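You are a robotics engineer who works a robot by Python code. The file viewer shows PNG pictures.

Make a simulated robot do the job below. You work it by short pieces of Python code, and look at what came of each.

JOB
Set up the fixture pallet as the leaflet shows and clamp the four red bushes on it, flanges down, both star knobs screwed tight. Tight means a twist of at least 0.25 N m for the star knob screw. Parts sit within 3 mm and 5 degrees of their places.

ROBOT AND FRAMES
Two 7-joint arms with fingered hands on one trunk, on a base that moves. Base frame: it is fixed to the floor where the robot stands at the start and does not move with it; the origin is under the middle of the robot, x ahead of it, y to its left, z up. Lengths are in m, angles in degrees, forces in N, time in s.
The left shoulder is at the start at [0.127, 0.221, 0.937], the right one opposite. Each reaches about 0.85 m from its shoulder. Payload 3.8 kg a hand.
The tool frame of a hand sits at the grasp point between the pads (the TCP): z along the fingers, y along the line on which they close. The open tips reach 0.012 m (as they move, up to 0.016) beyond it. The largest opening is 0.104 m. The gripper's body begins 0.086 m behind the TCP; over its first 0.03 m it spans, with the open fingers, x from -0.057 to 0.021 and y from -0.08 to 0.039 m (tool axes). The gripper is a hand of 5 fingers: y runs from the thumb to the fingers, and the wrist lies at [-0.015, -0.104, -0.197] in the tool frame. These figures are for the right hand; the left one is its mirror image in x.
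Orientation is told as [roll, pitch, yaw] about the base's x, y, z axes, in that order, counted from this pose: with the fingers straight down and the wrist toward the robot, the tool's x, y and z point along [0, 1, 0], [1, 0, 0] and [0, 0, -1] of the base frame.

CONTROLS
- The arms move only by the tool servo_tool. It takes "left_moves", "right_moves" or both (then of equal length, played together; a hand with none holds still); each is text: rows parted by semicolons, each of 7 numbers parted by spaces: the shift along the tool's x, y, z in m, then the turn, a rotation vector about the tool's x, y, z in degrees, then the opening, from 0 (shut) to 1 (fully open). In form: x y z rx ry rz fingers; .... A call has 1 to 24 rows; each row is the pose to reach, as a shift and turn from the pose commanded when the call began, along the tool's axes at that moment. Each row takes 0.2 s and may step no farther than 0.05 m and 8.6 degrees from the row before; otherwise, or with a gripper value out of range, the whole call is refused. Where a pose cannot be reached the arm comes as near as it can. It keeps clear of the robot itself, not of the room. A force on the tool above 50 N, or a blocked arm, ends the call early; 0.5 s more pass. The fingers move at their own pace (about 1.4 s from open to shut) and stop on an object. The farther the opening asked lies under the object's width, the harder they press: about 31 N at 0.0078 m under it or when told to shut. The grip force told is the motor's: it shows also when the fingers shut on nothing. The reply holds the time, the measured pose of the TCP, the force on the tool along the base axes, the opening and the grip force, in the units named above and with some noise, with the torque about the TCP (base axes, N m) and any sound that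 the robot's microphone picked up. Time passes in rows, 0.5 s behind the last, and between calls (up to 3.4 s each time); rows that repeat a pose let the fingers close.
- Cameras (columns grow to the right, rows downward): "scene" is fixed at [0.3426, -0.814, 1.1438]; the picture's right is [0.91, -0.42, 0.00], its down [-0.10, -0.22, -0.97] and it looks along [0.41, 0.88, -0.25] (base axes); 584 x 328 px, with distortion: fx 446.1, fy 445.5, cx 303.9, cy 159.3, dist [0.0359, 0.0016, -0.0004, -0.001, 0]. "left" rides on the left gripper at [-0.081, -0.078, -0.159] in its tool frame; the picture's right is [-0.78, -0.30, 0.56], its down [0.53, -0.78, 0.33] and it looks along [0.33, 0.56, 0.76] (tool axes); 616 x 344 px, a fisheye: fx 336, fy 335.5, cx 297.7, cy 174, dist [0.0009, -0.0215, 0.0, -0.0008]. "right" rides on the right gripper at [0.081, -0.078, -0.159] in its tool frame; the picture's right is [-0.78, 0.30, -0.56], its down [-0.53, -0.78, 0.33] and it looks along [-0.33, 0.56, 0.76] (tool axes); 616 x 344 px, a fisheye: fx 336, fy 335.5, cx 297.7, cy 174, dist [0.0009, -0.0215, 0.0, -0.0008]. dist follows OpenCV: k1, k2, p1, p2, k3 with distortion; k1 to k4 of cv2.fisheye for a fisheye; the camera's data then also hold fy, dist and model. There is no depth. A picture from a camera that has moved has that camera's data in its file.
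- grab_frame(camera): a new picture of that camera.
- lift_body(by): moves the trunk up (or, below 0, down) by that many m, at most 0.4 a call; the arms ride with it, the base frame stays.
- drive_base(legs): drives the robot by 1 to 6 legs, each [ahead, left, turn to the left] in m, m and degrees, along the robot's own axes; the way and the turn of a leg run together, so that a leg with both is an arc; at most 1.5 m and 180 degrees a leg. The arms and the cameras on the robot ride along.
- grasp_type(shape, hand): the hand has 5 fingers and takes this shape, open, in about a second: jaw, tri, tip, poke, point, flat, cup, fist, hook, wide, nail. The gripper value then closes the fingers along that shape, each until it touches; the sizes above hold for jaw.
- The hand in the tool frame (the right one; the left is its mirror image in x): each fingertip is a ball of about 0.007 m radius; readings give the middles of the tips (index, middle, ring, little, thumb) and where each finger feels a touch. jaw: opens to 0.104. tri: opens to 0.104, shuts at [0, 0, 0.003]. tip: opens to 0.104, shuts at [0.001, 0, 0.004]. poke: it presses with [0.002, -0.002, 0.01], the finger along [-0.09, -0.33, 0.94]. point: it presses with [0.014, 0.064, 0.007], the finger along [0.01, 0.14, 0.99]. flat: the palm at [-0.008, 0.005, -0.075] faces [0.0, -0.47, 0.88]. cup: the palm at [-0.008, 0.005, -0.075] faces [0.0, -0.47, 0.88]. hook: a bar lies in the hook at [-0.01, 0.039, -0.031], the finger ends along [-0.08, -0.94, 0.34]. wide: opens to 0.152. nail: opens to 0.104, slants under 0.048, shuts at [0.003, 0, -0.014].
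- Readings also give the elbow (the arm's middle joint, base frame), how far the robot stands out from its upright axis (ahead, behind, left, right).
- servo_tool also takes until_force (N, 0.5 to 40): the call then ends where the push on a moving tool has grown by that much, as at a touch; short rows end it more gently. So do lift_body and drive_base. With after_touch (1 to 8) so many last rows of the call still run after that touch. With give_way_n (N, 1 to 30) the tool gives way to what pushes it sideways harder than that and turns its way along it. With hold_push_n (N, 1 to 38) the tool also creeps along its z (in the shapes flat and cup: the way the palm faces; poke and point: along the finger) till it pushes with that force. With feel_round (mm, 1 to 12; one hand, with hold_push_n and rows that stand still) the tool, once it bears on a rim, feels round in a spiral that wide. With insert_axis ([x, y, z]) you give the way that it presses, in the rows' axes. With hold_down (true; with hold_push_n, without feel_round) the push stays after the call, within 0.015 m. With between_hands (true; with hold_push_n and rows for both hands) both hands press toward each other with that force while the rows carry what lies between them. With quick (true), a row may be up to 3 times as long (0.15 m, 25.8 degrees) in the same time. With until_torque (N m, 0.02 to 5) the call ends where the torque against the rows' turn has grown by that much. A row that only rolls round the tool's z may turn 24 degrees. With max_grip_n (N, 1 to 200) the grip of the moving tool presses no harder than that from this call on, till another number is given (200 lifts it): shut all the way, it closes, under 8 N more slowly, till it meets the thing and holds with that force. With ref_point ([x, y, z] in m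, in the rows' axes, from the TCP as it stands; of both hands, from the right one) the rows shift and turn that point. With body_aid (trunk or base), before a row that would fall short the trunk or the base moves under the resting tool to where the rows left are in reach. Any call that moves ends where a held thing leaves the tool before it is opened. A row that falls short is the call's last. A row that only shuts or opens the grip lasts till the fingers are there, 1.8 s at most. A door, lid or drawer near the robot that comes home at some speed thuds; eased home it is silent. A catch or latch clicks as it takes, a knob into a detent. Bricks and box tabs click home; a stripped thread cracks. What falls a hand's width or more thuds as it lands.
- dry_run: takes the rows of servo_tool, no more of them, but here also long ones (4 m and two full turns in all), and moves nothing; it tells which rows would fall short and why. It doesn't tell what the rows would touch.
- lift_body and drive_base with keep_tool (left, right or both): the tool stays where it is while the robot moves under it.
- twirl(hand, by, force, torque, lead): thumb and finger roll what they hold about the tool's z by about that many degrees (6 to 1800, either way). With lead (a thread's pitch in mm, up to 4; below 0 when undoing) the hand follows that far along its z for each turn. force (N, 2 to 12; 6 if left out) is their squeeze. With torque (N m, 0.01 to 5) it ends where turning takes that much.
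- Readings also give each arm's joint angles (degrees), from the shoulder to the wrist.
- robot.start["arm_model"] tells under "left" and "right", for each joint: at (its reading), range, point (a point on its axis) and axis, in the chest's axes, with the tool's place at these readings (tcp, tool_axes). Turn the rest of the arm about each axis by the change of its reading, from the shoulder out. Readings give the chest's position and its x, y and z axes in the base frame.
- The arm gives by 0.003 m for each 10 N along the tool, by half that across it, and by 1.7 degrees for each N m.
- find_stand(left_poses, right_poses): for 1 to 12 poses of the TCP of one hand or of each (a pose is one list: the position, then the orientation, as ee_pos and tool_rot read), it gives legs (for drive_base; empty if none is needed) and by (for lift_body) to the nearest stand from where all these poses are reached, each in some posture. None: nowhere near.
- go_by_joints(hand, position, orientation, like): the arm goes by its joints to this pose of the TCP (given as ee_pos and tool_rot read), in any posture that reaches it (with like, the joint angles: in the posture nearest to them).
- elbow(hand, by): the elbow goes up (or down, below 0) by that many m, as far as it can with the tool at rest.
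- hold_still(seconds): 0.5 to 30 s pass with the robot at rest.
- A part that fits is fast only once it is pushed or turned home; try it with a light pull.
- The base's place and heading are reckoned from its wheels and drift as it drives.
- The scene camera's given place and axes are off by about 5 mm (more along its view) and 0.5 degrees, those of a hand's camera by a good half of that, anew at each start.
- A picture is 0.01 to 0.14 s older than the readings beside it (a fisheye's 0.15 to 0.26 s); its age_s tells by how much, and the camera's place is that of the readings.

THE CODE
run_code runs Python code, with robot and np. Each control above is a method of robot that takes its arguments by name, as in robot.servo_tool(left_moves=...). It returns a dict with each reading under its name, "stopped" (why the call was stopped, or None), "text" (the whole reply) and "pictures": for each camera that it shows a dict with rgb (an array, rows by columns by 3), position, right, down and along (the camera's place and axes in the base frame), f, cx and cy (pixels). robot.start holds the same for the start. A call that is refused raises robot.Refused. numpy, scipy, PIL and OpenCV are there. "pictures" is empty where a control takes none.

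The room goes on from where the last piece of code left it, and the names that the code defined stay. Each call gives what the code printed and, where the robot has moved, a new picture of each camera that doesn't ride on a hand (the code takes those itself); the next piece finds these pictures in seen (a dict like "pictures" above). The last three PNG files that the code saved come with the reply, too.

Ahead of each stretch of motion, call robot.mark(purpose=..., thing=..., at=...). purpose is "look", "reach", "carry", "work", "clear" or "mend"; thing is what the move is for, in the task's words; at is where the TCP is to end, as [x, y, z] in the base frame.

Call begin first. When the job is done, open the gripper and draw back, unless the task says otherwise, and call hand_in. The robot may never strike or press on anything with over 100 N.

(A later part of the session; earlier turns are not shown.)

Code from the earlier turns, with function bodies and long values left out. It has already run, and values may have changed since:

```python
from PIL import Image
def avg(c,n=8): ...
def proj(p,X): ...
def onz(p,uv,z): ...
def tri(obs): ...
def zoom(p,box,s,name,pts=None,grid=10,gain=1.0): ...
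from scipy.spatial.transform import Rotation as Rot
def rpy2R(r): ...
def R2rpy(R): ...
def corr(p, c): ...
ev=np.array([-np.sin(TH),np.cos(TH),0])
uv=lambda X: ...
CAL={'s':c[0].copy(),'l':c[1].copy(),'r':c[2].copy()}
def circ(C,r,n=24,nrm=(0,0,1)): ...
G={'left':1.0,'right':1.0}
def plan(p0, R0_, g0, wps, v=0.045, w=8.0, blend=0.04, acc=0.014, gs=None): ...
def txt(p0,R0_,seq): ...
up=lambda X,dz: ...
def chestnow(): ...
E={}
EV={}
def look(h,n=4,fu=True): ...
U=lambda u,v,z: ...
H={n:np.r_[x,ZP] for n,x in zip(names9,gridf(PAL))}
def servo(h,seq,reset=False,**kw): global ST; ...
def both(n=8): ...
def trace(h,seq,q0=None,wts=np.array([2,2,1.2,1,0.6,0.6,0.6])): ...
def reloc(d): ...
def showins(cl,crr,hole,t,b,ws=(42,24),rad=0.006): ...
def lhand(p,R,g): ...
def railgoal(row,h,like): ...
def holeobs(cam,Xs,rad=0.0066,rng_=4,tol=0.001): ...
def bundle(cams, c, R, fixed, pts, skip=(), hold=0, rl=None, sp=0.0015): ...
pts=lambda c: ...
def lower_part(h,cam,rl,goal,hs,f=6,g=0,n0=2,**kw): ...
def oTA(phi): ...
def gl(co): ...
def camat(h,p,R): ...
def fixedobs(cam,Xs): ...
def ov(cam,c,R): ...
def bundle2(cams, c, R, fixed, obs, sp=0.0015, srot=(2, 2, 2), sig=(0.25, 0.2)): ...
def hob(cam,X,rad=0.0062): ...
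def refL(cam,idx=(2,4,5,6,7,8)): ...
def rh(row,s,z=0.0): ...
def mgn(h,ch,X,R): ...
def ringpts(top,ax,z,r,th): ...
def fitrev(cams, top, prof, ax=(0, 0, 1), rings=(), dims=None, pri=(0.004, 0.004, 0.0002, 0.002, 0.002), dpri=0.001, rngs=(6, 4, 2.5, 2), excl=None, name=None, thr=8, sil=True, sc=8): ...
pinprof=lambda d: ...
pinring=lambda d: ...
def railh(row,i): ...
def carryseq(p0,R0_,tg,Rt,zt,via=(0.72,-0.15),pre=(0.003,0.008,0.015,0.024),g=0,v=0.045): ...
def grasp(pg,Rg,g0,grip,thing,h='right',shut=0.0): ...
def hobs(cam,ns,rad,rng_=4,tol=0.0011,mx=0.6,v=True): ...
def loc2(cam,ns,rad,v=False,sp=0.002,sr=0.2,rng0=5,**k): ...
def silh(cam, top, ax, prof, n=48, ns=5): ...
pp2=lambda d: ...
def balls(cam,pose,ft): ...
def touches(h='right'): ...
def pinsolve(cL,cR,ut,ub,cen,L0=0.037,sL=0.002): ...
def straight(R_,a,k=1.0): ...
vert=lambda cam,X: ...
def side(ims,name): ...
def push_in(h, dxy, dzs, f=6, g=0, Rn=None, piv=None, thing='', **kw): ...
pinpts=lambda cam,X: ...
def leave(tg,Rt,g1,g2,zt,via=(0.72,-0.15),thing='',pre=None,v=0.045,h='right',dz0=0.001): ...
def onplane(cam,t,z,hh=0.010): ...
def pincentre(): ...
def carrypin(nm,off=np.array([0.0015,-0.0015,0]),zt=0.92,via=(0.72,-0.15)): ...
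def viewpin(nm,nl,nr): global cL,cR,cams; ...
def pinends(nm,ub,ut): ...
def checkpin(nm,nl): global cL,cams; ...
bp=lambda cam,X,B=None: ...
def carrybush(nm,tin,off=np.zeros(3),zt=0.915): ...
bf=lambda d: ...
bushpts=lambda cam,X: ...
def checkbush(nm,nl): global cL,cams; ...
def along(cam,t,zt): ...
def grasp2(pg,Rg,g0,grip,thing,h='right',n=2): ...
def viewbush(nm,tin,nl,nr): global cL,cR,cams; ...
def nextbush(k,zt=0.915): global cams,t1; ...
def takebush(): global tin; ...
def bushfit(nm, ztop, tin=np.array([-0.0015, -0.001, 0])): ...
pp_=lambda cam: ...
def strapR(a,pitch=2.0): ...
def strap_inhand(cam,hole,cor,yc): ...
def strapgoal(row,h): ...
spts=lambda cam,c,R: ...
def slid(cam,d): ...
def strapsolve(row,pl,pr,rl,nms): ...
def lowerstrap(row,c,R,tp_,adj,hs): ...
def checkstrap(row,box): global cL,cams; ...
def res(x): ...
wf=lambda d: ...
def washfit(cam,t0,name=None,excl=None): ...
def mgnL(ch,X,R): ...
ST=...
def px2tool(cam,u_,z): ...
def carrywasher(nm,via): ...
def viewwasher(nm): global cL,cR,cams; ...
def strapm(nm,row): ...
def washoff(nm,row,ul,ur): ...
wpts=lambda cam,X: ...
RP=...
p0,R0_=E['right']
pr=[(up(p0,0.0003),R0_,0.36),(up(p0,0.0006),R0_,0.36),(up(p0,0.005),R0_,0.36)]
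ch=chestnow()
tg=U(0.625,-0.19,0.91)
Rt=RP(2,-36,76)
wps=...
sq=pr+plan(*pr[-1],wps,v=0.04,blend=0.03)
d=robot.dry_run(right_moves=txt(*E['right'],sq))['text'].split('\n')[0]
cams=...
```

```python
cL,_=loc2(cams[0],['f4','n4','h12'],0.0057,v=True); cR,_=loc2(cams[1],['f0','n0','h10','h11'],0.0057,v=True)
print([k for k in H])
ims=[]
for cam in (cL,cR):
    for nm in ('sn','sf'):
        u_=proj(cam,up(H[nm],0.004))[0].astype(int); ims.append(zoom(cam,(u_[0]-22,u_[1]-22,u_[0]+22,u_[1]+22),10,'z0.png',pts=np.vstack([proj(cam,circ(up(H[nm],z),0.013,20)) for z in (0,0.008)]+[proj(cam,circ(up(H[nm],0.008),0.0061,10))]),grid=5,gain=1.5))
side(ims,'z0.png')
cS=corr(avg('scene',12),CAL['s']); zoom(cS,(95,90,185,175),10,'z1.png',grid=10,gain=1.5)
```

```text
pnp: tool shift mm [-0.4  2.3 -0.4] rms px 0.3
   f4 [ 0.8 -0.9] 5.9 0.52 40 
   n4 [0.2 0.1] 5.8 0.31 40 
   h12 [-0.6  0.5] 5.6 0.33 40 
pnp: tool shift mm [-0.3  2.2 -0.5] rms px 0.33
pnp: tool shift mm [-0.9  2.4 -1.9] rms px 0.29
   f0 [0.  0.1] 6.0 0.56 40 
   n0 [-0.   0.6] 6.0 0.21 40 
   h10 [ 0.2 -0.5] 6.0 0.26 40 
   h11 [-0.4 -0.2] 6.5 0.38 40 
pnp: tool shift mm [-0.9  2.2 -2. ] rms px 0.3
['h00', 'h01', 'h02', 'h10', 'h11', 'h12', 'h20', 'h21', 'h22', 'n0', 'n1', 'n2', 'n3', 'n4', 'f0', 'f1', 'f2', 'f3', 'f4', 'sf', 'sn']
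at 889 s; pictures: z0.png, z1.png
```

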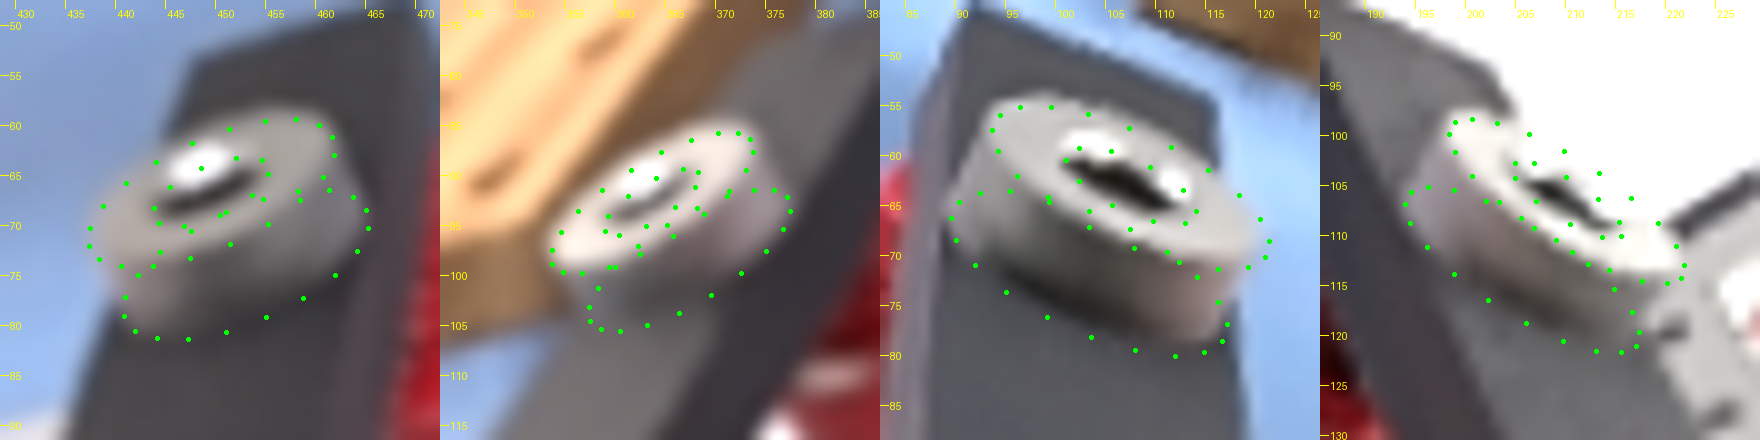

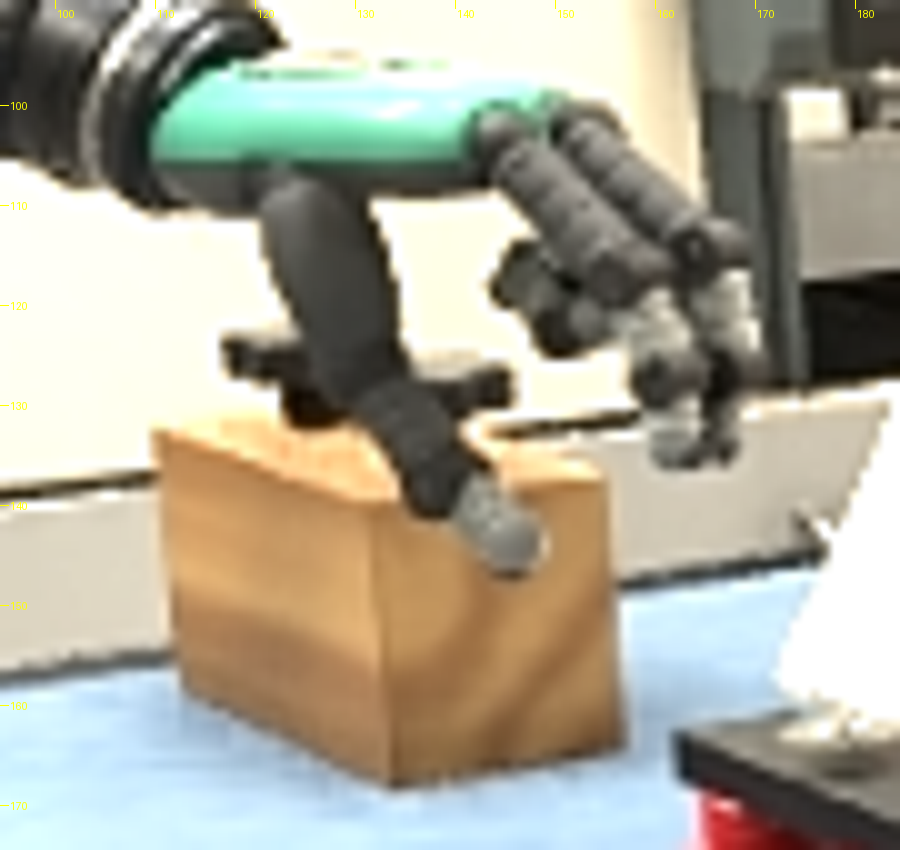

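```python
WT={}
for nm in ('sn','sf'):
    t,a,_=fitrev([cL,cR],up(H[nm],0.008),[(0,0.013),(-0.008,0.013)],rings=[(0,0.013)],pri=(0.002,0.002,0.001,0.002,0.002),rngs=(2.5,2,1.5))
    WT[nm]=t; print(nm,t,uv(t),((t-H[nm[1]+'2'])*1000).round(1))
ch=chestnow()
for nm,X in [('k1',U(0.604,0.41,0.905)),('k1 up',U(0.604,0.41,1.0)),('k2',U(0.604,0.465,0.905)),('k2 up',U(0.604,0.465,1.0)),('sf',up(H['sf'],0.03)),('sf up',up(H['sf'],0.11)),('sn',up(H['sn'],0.03)),('sn up',up(H['sn'],0.11))]:
    print(nm,[(y,round(float(mgnL(ch,X,RP(0,0,y))))) for y in range(-75,91,15)])
print(ST['left_joint angles'])
```

```text
fitrev: shift [-0.6 -0.2  0.7] tilt [ 0. -0.] dims [] n 194 inl 158
sn [0.509  0.1378 0.9008] [ 0.527  -0.0189  0.9008] [ 0.1 -0.6 48.7]
fitrev: shift [-0.6 -0.2  0.7] tilt [-0.1 -0. ] dims [] n 186 inl 173
sf [0.6096 0.1674 0.9008] [ 0.6318 -0.0204  0.9008] [ 1.  -0.8 48.7]
k1 [(-75, -99), (-60, -99), (-45, -99), (-30, 41), (-15, 54), (0, 54), (15, 55), (30, 53), (45, 55), (60, 54), (75, 48), (90, 42)]
k1 up [(-75, -99), (-60, -99), (-45, 28), (-30, 39), (-15, 49), (0, 55), (15, 53), (30, 55), (45, 53), (60, 47), (75, 41), (90, 31)]
k2 [(-75, -99), (-60, -99), (-45, -99), (-30, -99), (-15, 33), (0, 50), (15, 54), (30, 54), (45, 54), (60, 54), (75, 52), (90, 45)]
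k2 up [(-75, -99), (-60, -99), (-45, -99), (-30, -99), (-15, 42), (0, 55), (15, 55), (30, 55), (45, 54), (60, 54), (75, 45), (90, 38)]
sf [(-75, 39), (-60, 44), (-45, 48), (-30, 49), (-15, 47), (0, 44), (15, 43), (30, 40), (45, 34), (60, 26), (75, 22), (90, 15)]
sf up [(-75, 41), (-60, 46), (-45, 49), (-30, 48), (-15, 43), (0, 40), (15, 40), (30, 39), (45, 28), (60, 18), (75, 14), (90, 6)]
sn [(-75, 44), (-60, 38), (-45, 31), (-30, 26), (-15, 22), (0, 20), (15, 20), (30, 21), (45, 23), (60, 19), (75, 12), (90, 12)]
sn up [(-75, 41), (-60, 34), (-45, 28), (-30, 23), (-15, 19), (0, 16), (15, 16), (30, 18), (45, 16), (60, 12), (75, 4), (90, -2)]
[35.2, 55.4, -43.2, 90.8, 125.7, -52.4, -74.5]
at 889 s; pictures: none, as the robot has not moved
```

```python
p0,R0_=E['left']; tg=U(0.604,0.41,0.962); Rk=RP(0,0,10)
mid=R0_@Rot.from_rotvec(0.45*Rot.from_matrix(R0_.T@Rk).as_rotvec()).as_matrix()
sq=plan(p0,R0_,G['left'],[(U(0.585,0.28,0.975),mid,0.6),(tg,Rk,0.8)],v=0.04,blend=0.05)
d=robot.dry_run(left_moves=txt(*E['left'],sq))['text'].split('\n')[0]; print(len(sq),d,[round(float(mgnL(ch,p,R_))) for p,R_,g in sq])
if 'every row' in d:
    robot.mark(purpose="reach",thing="star knob screw",at=[float(x) for x in tg]); r=servo('left',sq,reset=True)
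    robot.hold_still(seconds=0.5)
    EV['left']=None; cK=look('left',10); EV['left']=0.1
    Image.fromarray(cK['rgb'].astype(np.uint8)).resize((1848,1032),Image.BICUBIC).save('b.png')
    cS=corr(avg('scene',12),CAL['s']); zoom(cS,(95,90,185,175),10,'z1.png',grid=10,gain=1.5)
```

```text
9 every row is in reach [52, 51, 50, 51, 53, 55, 54, 53, 53]
t 891.2 left [0.4562 0.5709 0.963 ] [0.1, -0.1, 10.1] F [-0.5, -0.4, -1.0] T [-0.02, -0.02, 0.0] gap 0.0854 grip 0.0 q [61.8, 60.5, -55.8, 78.1, 83.2, -56.3, -15.6] stopped: None
    left joints allow a turn about the tool's z of: [50.0, -150.0]
    meas-aim mm [0.5 0.6 1. ] deg [ 0.12 -0.08  0.1 ] meas-chain [0.5 0.6 1. ]
at 892 s; pictures: scene, b.png, z1.png
```

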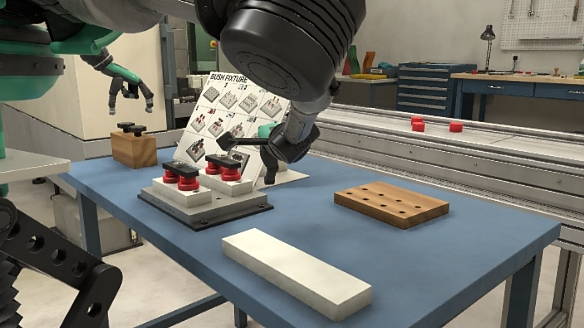

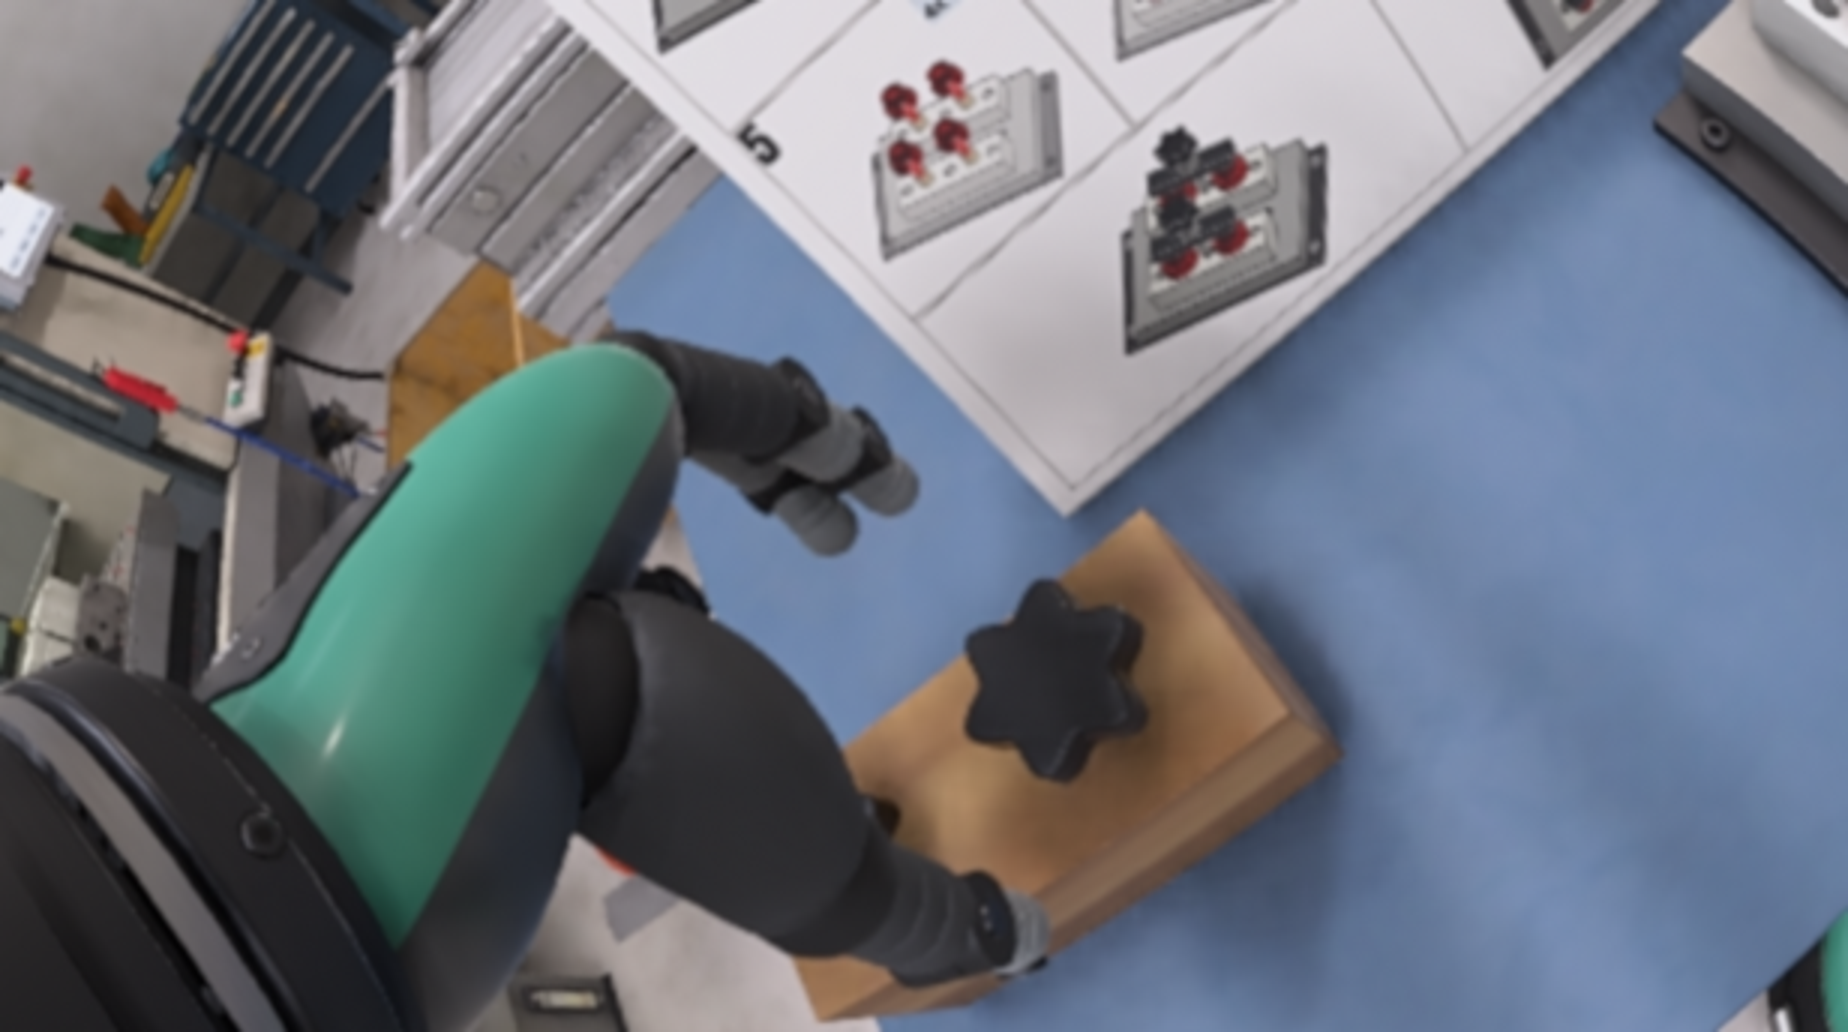

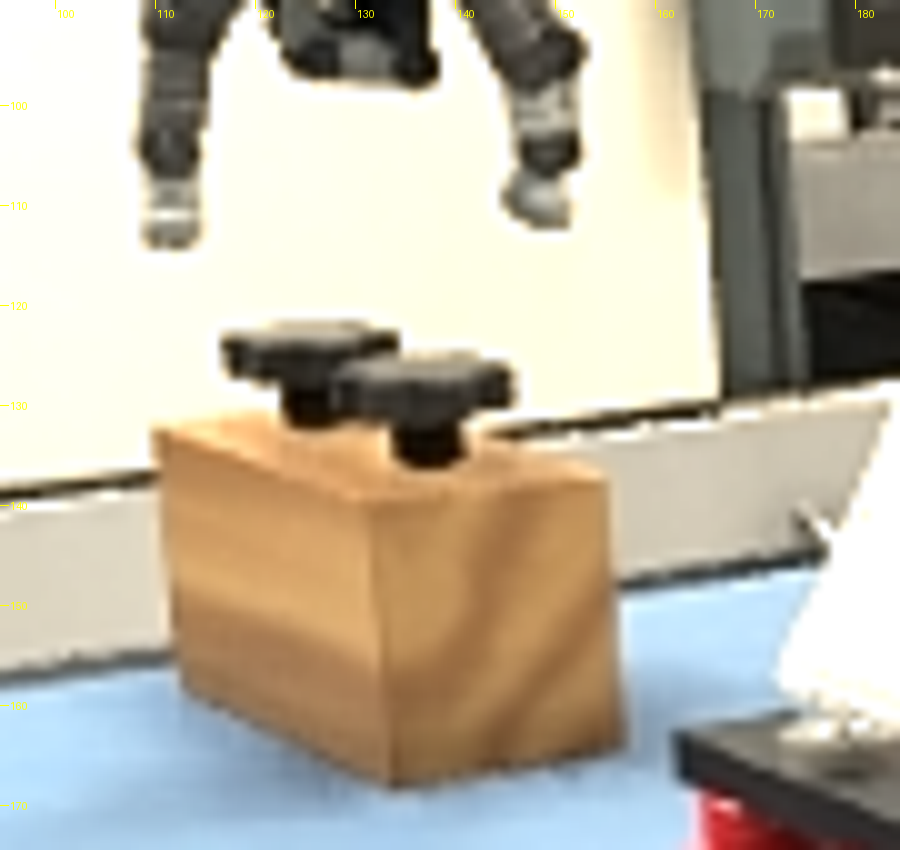

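```python
zoom(cK,(310,182,395,270),11,'z0.png',grid=5,gain=2.5)
zoom(cS,(112,116,152,142),30,'z1.png',grid=5,gain=1.2)
cR2=look('right',10); zoom(cR2,(95,0,185,65),12,'z2.png',grid=10,gain=1.2)
X,e=tri([(cK,np.array([348.5,226.])),(cS,np.array([136.8,126.0]))]); print(X,uv(X),e)
```

```text
[0.4643 0.5612 0.9139] [0.6095 0.3988 0.9139] [[2.1, 6.0], [1.5, -0.6]]
at 892 s; pictures: z0.png, z1.png, z2.png
```

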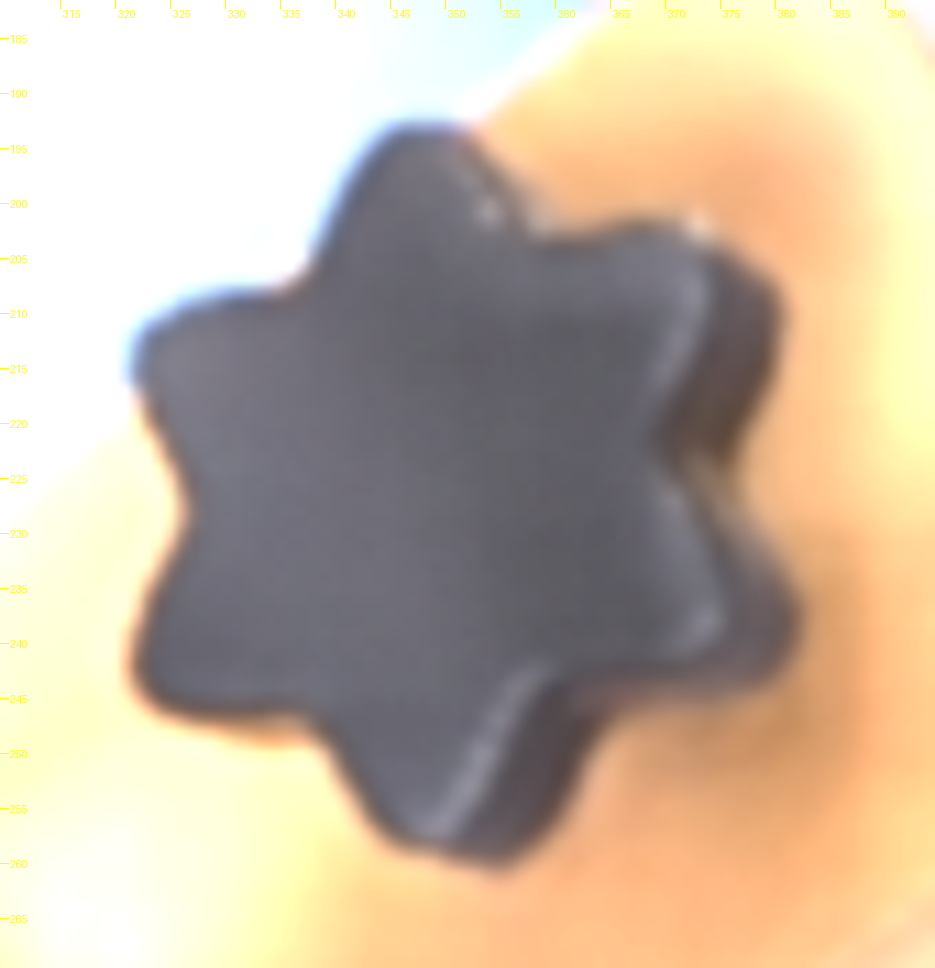

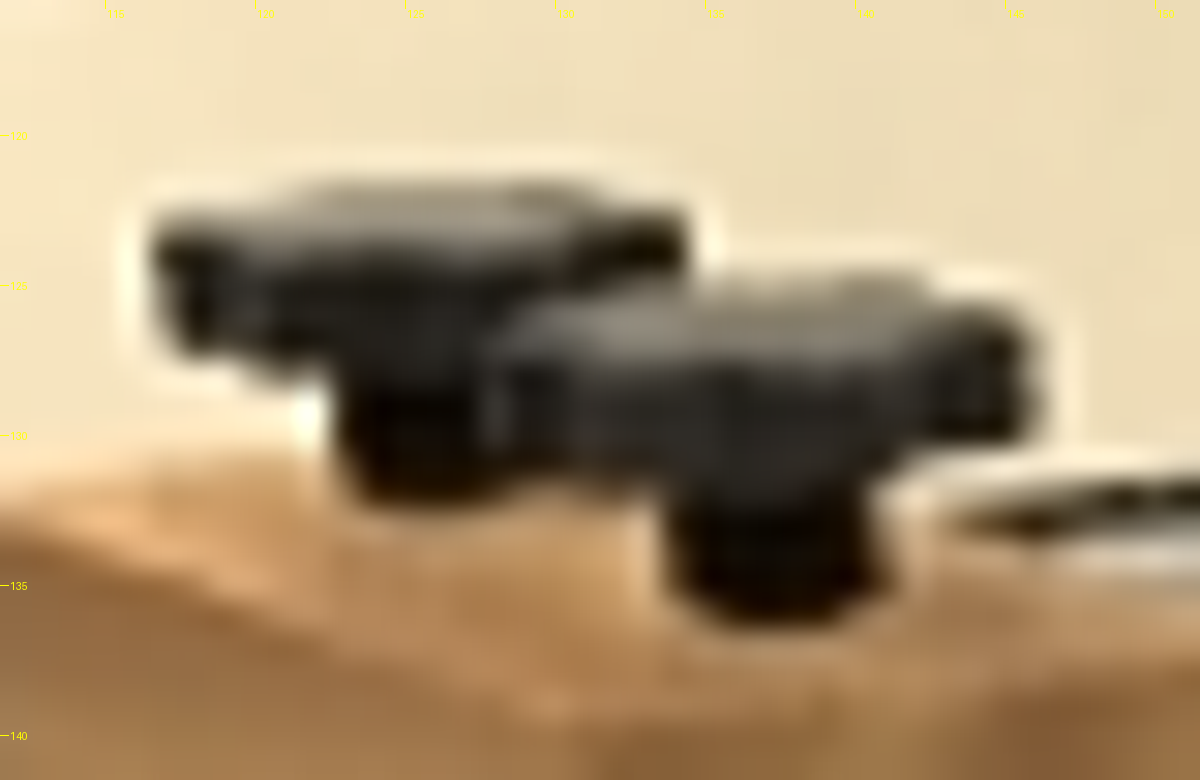

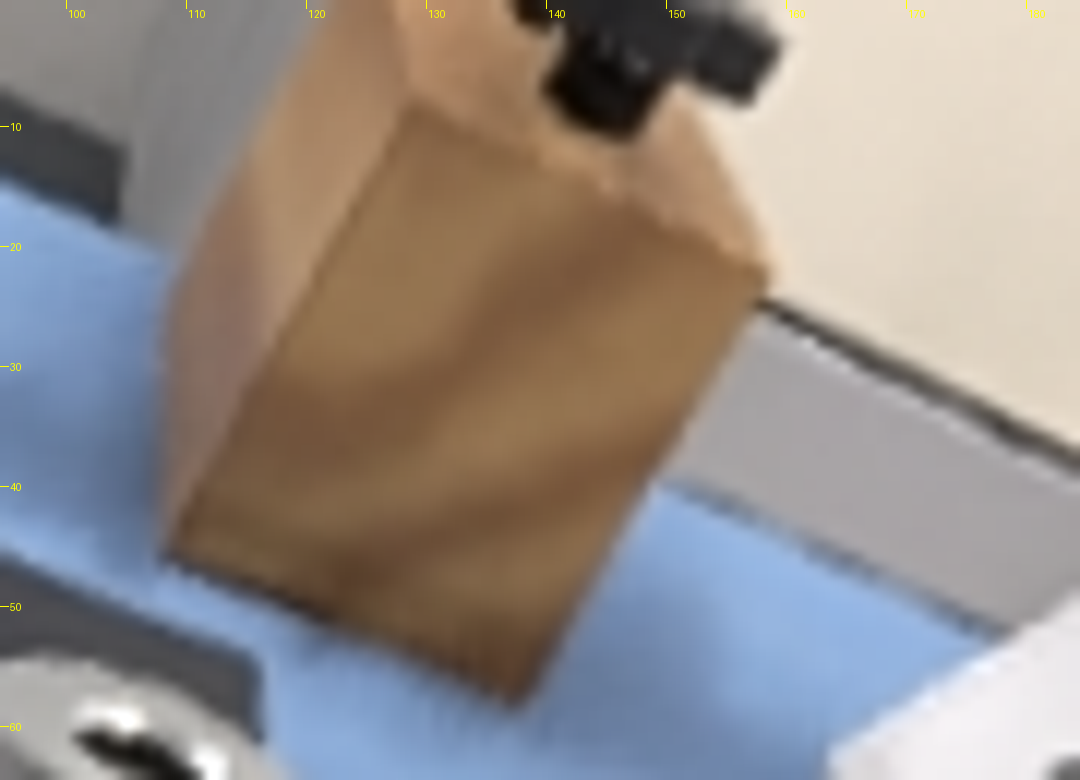

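```python
cR2,_=loc2(cR2,['f0','n0','h10','h11'],0.0057)
for nm,obs in [('top near',[(cK,(430,236.7)),(cR2,(129,8.3)),(cS,(131.3,139.3))]),('bot near',[(cK,(446.7,252.3)),(cR2,(108,46)),(cS,(133.3,168.2))]),('top far',[(cK,(381,170)),(cR2,(158.5,22)),(cS,(155,137.5))])]:
    X,e=tri([(c_,np.array(u_,float)) for c_,u_ in obs[:2]]); print(nm,uv(X).round(4),e,'scene pred',proj(cS,X).round(1),obs[2][1])
print('bot near on table',uv(onz(cK,np.array([446.7,252.3]),0.8005)[0]),uv(onz(cR2,np.array([108,46.]),0.8005)[0]))
tips=np.array([(347,192.5),(373.5,204.5),(375.5,239),(348.5,258.7),(322,244),(321.5,212)]); grv=np.array([(357,204.5),(368,221.5),(357.5,241.5),(338,246.5),(326.5,228),(337,207)])
for z in (0.905,0.91,0.915):
    T_=np.array([onz(cK,t_,z)[0] for t_ in tips]); G_=np.array([onz(cK,t_,z)[0] for t_ in grv]); c_=(T_.mean(0)+G_.mean(0))/2
    print(z,uv(c_).round(4),'r tip',(np.linalg.norm(T_-c_,axis=1)*1000).round(1),'r gr',(np.linalg.norm(G_-c_,axis=1)*1000).round(1),'ang gr',np.degrees(np.arctan2(*(G_-c_)[:,1::-1].T)).round(),'ang tip',np.degrees(np.arctan2(*(T_-c_)[:,1::-1].T)).round(),proj(cS,c_).round(1),proj(cR2,up(c_,-0.027)).round(1))
print(ST['left_fingertips'])
```

```text
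pnp: tool shift mm [-0.9  2.1 -1.7] rms px 0.23
pnp: tool shift mm [-1.2  2.  -1.7] rms px 0.28
top near [0.5809 0.3586 0.8818] [[0.5, 1.0], [0.4, 0.1]] scene pred [[135.2 139.6]] (131.3, 139.3)
bot near [0.5807 0.3607 0.7993] [[0.4, 0.7], [0.4, 0.1]] scene pred [[137.4 167.7]] (133.3, 168.2)
top far [0.6481 0.3594 0.8834] [[1.1, 1.8], [0.9, -0.0]] scene pred [[157.9 136. ]] (155, 137.5)
bot near on table [0.5812 0.3606 0.8005] [0.5793 0.3562 0.8005]
0.905 [0.6198 0.4008 0.905 ] r tip [25.  24.5 25.4 25.2 24.6 25.5] r gr [16.5 16.5 15.5 17.3 17.5 17.1] ang gr [ -43. -102. -162.  141.   78.   17.] ang tip [ -13.  -73. -134.  169.  107.   47.] [[141.8 127.9]] [[143.8  13.4]]
0.91 [0.6174 0.3994 0.91  ] r tip [24.5 24.  24.8 24.6 24.1 24.9] r gr [16.1 16.1 15.2 16.9 17.1 16.7] ang gr [ -43. -102. -162.  141.   78.   17.] ang tip [ -13.  -73. -134.  169.  107.   47.] [[141.  126.4]] [[144.1  10.9]]
0.915 [0.615  0.3979 0.915 ] r tip [23.9 23.4 24.2 24.  23.5 24.3] r gr [15.7 15.8 14.8 16.5 16.7 16.3] ang gr [ -43. -102. -162.  141.   78.   17.] ang tip [ -13.  -73. -134.  169.  107.   47.] [[140.3 124.9]] [[144.5   8.4]]
[[-0.0088, 0.0489, 0.0044], [0.0085, 0.0487, 0.0044], [0.0241, -0.0074, -0.0558], [0.0369, -0.0086, -0.0621], [-0.0002, -0.0502, 0.0034]]
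at 892 s; pictures: none, as the robot has not moved
```

```python
K1=U(0.6174,0.3994,0.910); Rk=RP(0,0,17.5); pg=up(K1,-0.0018)
robot.mark(purpose="reach",thing="star knob screw",at=[float(x) for x in pg])
r=robot.grasp_type(shape='tip',hand='left'); ST=r; G['left']=1.0; print(r['left_fingertips'])
p0,R0_=E['left']
sq=plan(p0,R0_,1.0,[(up(pg,0.025),Rk,0.62),(pg,Rk,0.58)],acc=0.008,v=0.02,blend=0.01)
r=servo('left',sq); print(r['left_fingertips'])
robot.hold_still(seconds=0.5)
cK=look('left',10)
star=lambda c_,a0,dz=0: np.array([c_+np.r_[rr*np.cos(np.radians(a0+30*k)),rr*np.sin(np.radians(a0+30*k)),dz] for k,rr in enumerate([0.0164,0.0245]*6)])
zoom(cK,(240,140,380,290),6,'z0.png',pts=proj(cK,star(K1,17.5)),grid=10,gain=2.2)
cS=corr(avg('scene',12),CAL['s']); zoom(cS,(105,100,170,145),14,'z1.png',grid=10,gain=1.3)
```

```text
[[-0.0014, 0.0587, 0.0016], [0.0091, -0.0035, -0.0444], [0.0241, -0.0074, -0.0558], [0.0369, -0.0086, -0.0621], [-0.0002, -0.0591, 0.0008]]
t 894.4 left [0.4701 0.5642 0.9069] [-0.3, 0.1, 17.4] F [0.5, -0.6, 0.6] T [0.0, -0.03, -0.01] gap 0.0582 grip 0.1 q [57.9, 57.1, -58.3, 76.8, 74.7, -49.7, -4.3] stopped: None
    left joints allow a turn about the tool's z of: [60.0, -130.0]
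    meas-aim mm [-1.6  0.1 -1.3] deg [-0.32  0.01 -0.1 ] meas-chain [ 0.8 -0.7 -0.5]
[[-0.0002, 0.036, 0.0028], [0.0087, -0.0043, -0.0464], [0.0251, -0.0072, -0.0548], [0.0365, -0.0084, -0.0613], [0.0005, -0.0376, 0.0027]]
at 895 s; pictures: scene, z0.png, z1.png
```

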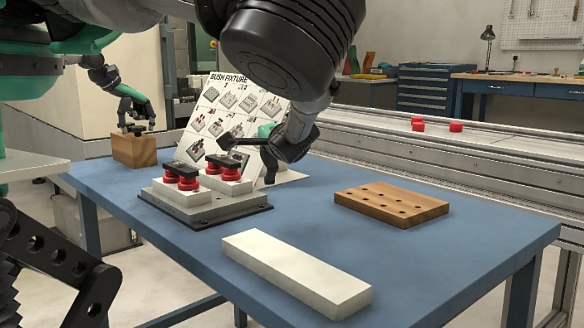

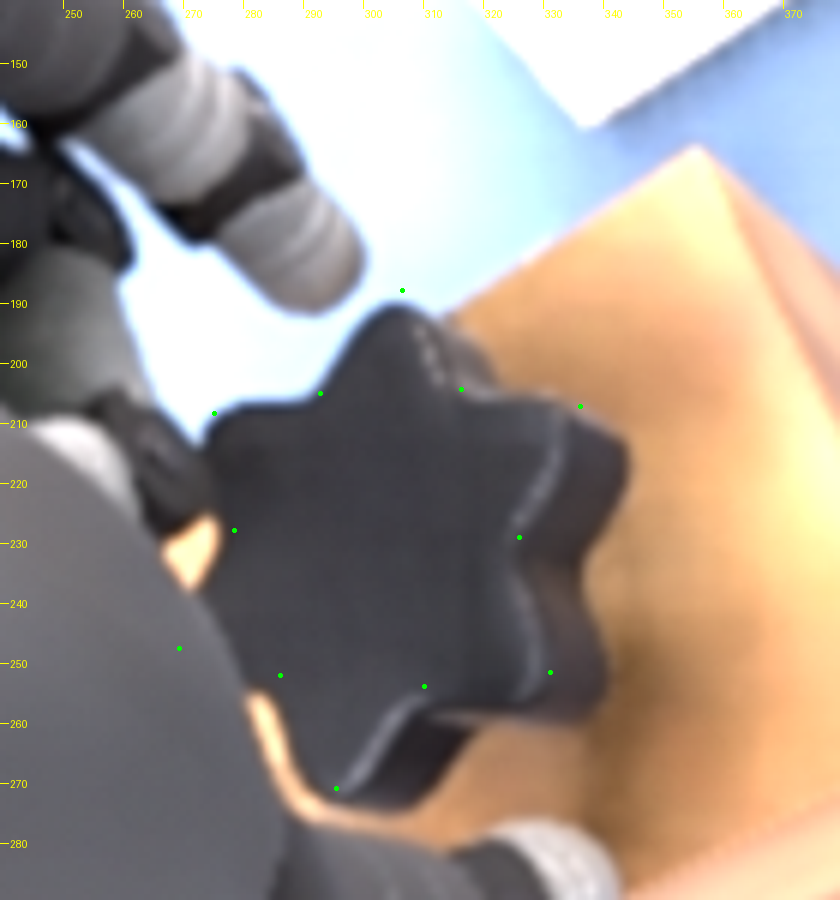

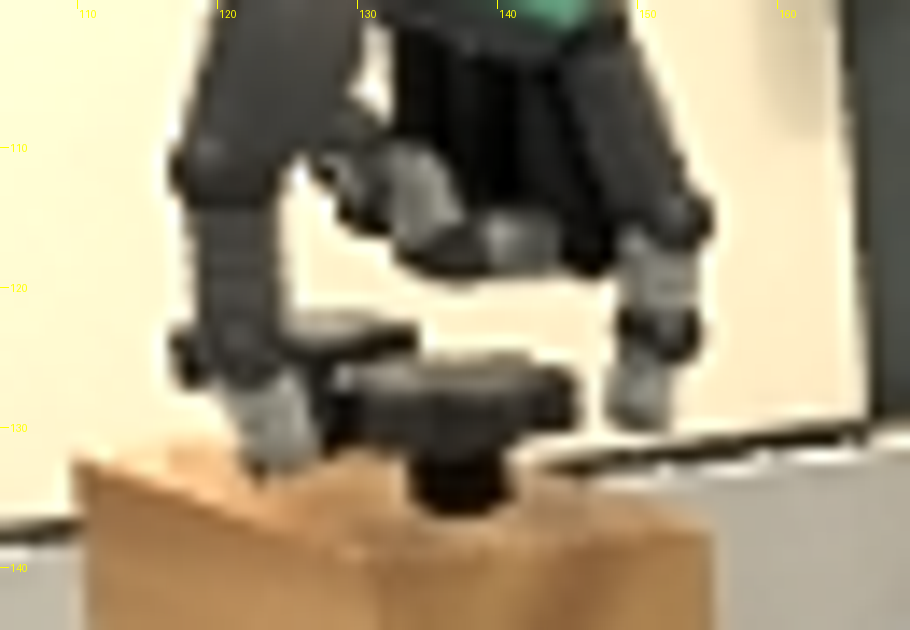

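```python
p0,R0_=E['left']
c_=onz(cK,np.array([301.0,229.6]),0.910)[0]; print(R0_.T@(c_-p0)*1000)
pg=up(p0+R0_@np.r_[(R0_.T@(c_-p0))[:2]*0.7,0],0.0015)
r=servo('left',[(pg,R0_,0.4),(pg,R0_,0.0),(pg,R0_,0.0)],max_grip_n=12); print(r['left_fingertips'])
cK=look('left',10)
zoom(cK,(240,140,380,290),6,'z0.png',pts=proj(cK,star(K1,17.5)),grid=10,gain=2.2)
cS=corr(avg('scene',12),CAL['s']); zoom(cS,(105,100,170,145),14,'z1.png',grid=10,gain=1.3)
```

```text
[ 0.2697  0.3743 -2.4405]
t 896.7 left [0.4695 0.5652 0.9082] [-0.3, 0.1, 17.4] F [0.6, -1.2, -0.4] T [-0.02, -0.01, 0.02] gap 0.0342 grip 12.0 q [58.0, 57.2, -58.2, 76.9, 74.7, -49.8, -4.3] stopped: None
    left_mean force: [0.22, 0.12, -0.03]
    left_touch: [[-0.0013, 0.0175, 0.0035], -, -, -, [0.0004, -0.0203, 0.0037]]
    left joints allow a turn about the tool's z of: [50.0, -130.0]
    meas-aim mm [-1.5  1.  -0.9] deg [-0.11  0.01 -0.03] meas-chain [-0.   0.1 -0.7]
[[-0.001, 0.0221, 0.0045], [0.0098, -0.0036, -0.0499], [0.0249, -0.0062, -0.0578], [0.0358, -0.0078, -0.0644], [-0.0003, -0.0241, 0.0032]]
at 897 s; pictures: scene, z0.png, z1.png
```

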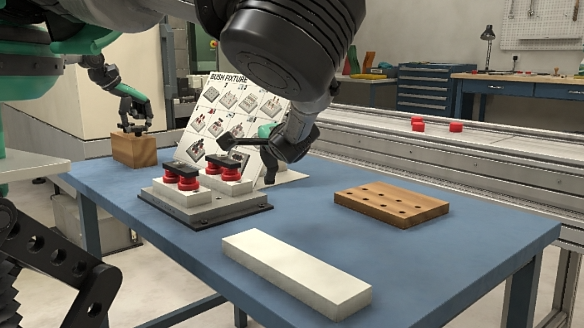

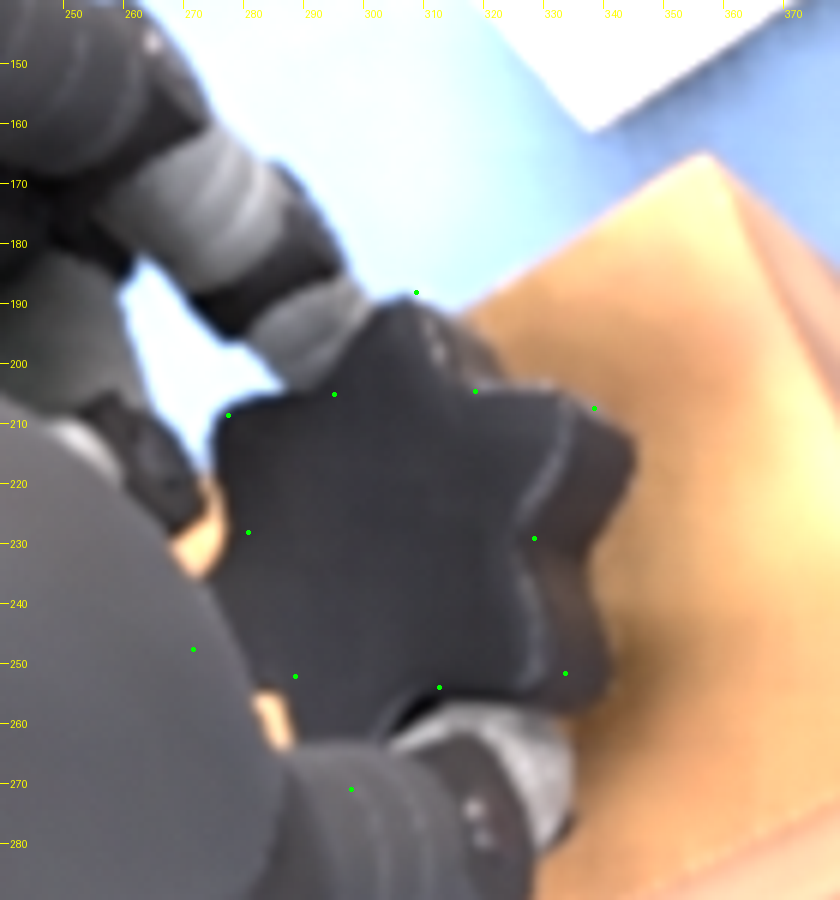

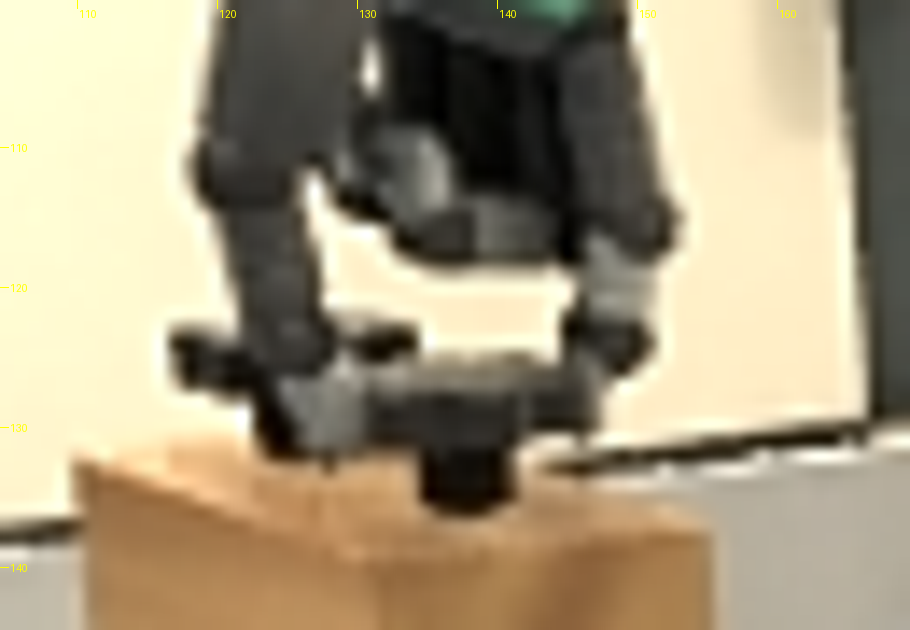

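```python
p0,R0_=E['left']; zs=(0.003,0.009,0.018,0.030,0.044,0.058,0.072,0.086,0.098,0.107,0.112)
robot.mark(purpose="carry",thing="star knob screw",at=[float(x) for x in up(H['sf'],0.12)])
r=servo('left',[(up(p0,z),R0_,0) for z in zs],reset=True); print(r['left_fingertips'])
robot.hold_still(seconds=0.5)
cK=look('left',10)
zoom(cK,(240,140,420,300),5,'z0.png',grid=10,gain=1.8)
cS=corr(avg('scene',12),CAL['s']); zoom(cS,(100,60,175,145),11,'z1.png',grid=10,gain=1.2)
```

```text
t 899.3 left [0.4695 0.5665 1.022 ] [-0.2, 0.3, 17.5] F [-1.0, 0.0, -1.0] T [0.01, -0.04, -0.02] gap 0.0314 grip 12.4 q [68.6, 59.8, -56.1, 81.2, 77.3, -62.9, -2.0] stopped: None
    left_touch: [[-0.0007, 0.0184, 0.0042], -, -, -, [-0.0002, -0.0201, 0.0023]]
    left joints allow a turn about the tool's z of: [60.0, -140.0]
    meas-aim mm [-1.4  1.8  1.1] deg [-0.05  0.23  0.07] meas-chain [-0.3  1.2  1.1]
[[-0.001, 0.0221, 0.0045], [0.009, -0.0033, -0.0594], [0.0256, -0.0054, -0.0652], [0.037, -0.0066, -0.0714], [-0.0003, -0.0241, 0.0032]]
at 900 s; pictures: scene, z0.png, z1.png
```

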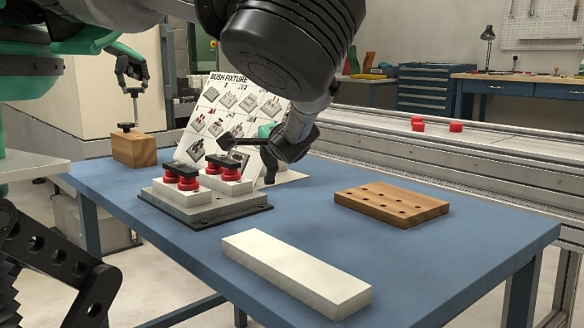

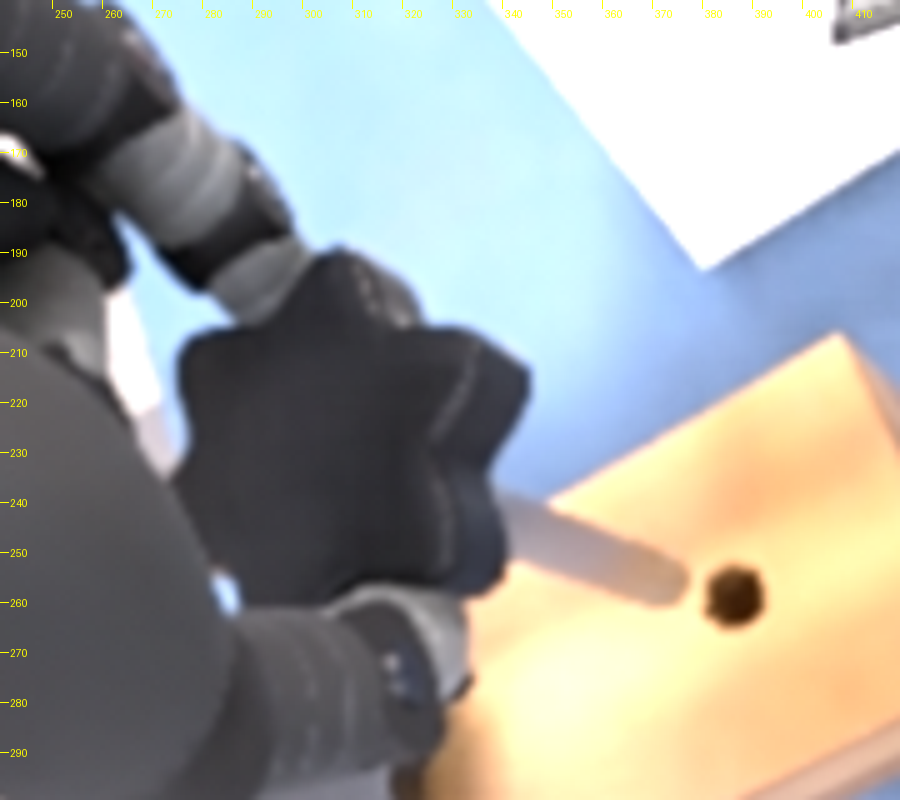

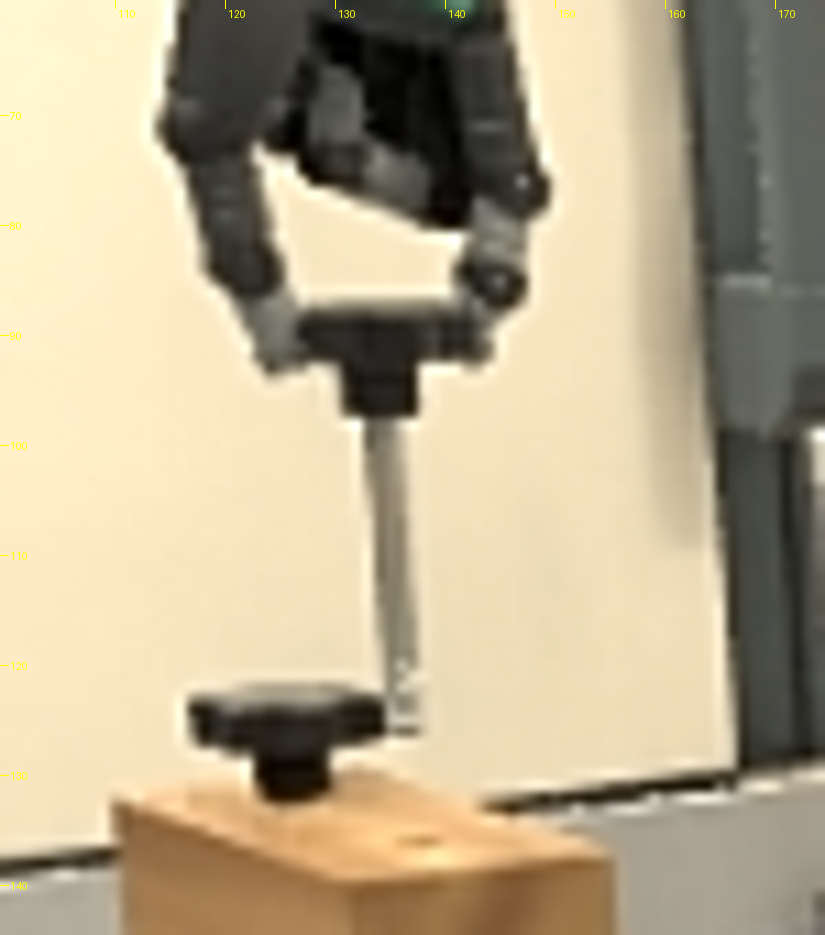

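```python
kin=px2tool(cK,(373.0,255.3),0.1095); ktop=px2tool(cK,(302.0,228.6),-0.0015); print(kin*1000,ktop*1000)
p0,R0_=E['left']; Rk=RP(0,0,17.5); tg=up(WT['sf'],0.010)-Rk@kin; print(tg,p0)
sq=plan(p0,R0_,0,[(np.r_[(p0[:2]+tg[:2])/2,1.034],Rk,0),(up(tg,0.006)+0.02*ev,Rk,0),(tg,Rk,0)],v=0.04,acc=0.009,blend=0.05)
d=robot.dry_run(left_moves=txt(*E['left'],sq))['text'].split('\n')[0]; print(len(sq),d)
def viewknob(nm,h=0.0):
    global cams,cL,cR
    cams=both(10); cR,_=loc2(cams[1],['f0','n0','h10','h11'],0.0057); cL=cams[0]
    Image.fromarray(np.hstack([c_['rgb'] for c_ in cams]).astype(np.uint8)).resize((1848,516),Image.BICUBIC).save('b.png')
if 'every row' in d:
    robot.mark(purpose="carry",thing="star knob screw",at=[float(x) for x in tg]); r=servo('left',sq,reset=True); robot.hold_still(seconds=0.5); viewknob('sf')
```

```text
[  0.889  -0.095 109.5  ] [-0.0719  1.0752 -1.5   ]
[0.6099 0.1666 1.0203] [0.4696 0.5663 1.0215]
15 every row is in reach
t 903.3 left [0.6105 0.166  1.0195] [0.1, 0.1, 17.4] F [-0.3, 0.0, -0.8] T [0.01, 0.01, -0.06] gap 0.0314 grip 12.2 q [73.5, 20.3, -71.3, 104.7, 42.1, -86.0, 57.6] stopped: None
    left_touch: [[-0.0011, 0.018, 0.0042], -, -, -, [-0.0015, -0.0192, 0.0031]]
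    left joints allow a turn about the tool's z of: [150.0, -130.0]
    meas-aim mm [ 0.6 -0.6 -0.8] deg [ 0.07  0.13 -0.1 ] meas-chain [ 0.6  0.5 -0.4]
pnp: tool shift mm [-1.   2.2 -2.1] rms px 0.33
pnp: tool shift mm [-1.1  2.4 -2.1] rms px 0.42
at 904 s; pictures: scene, b.png
```

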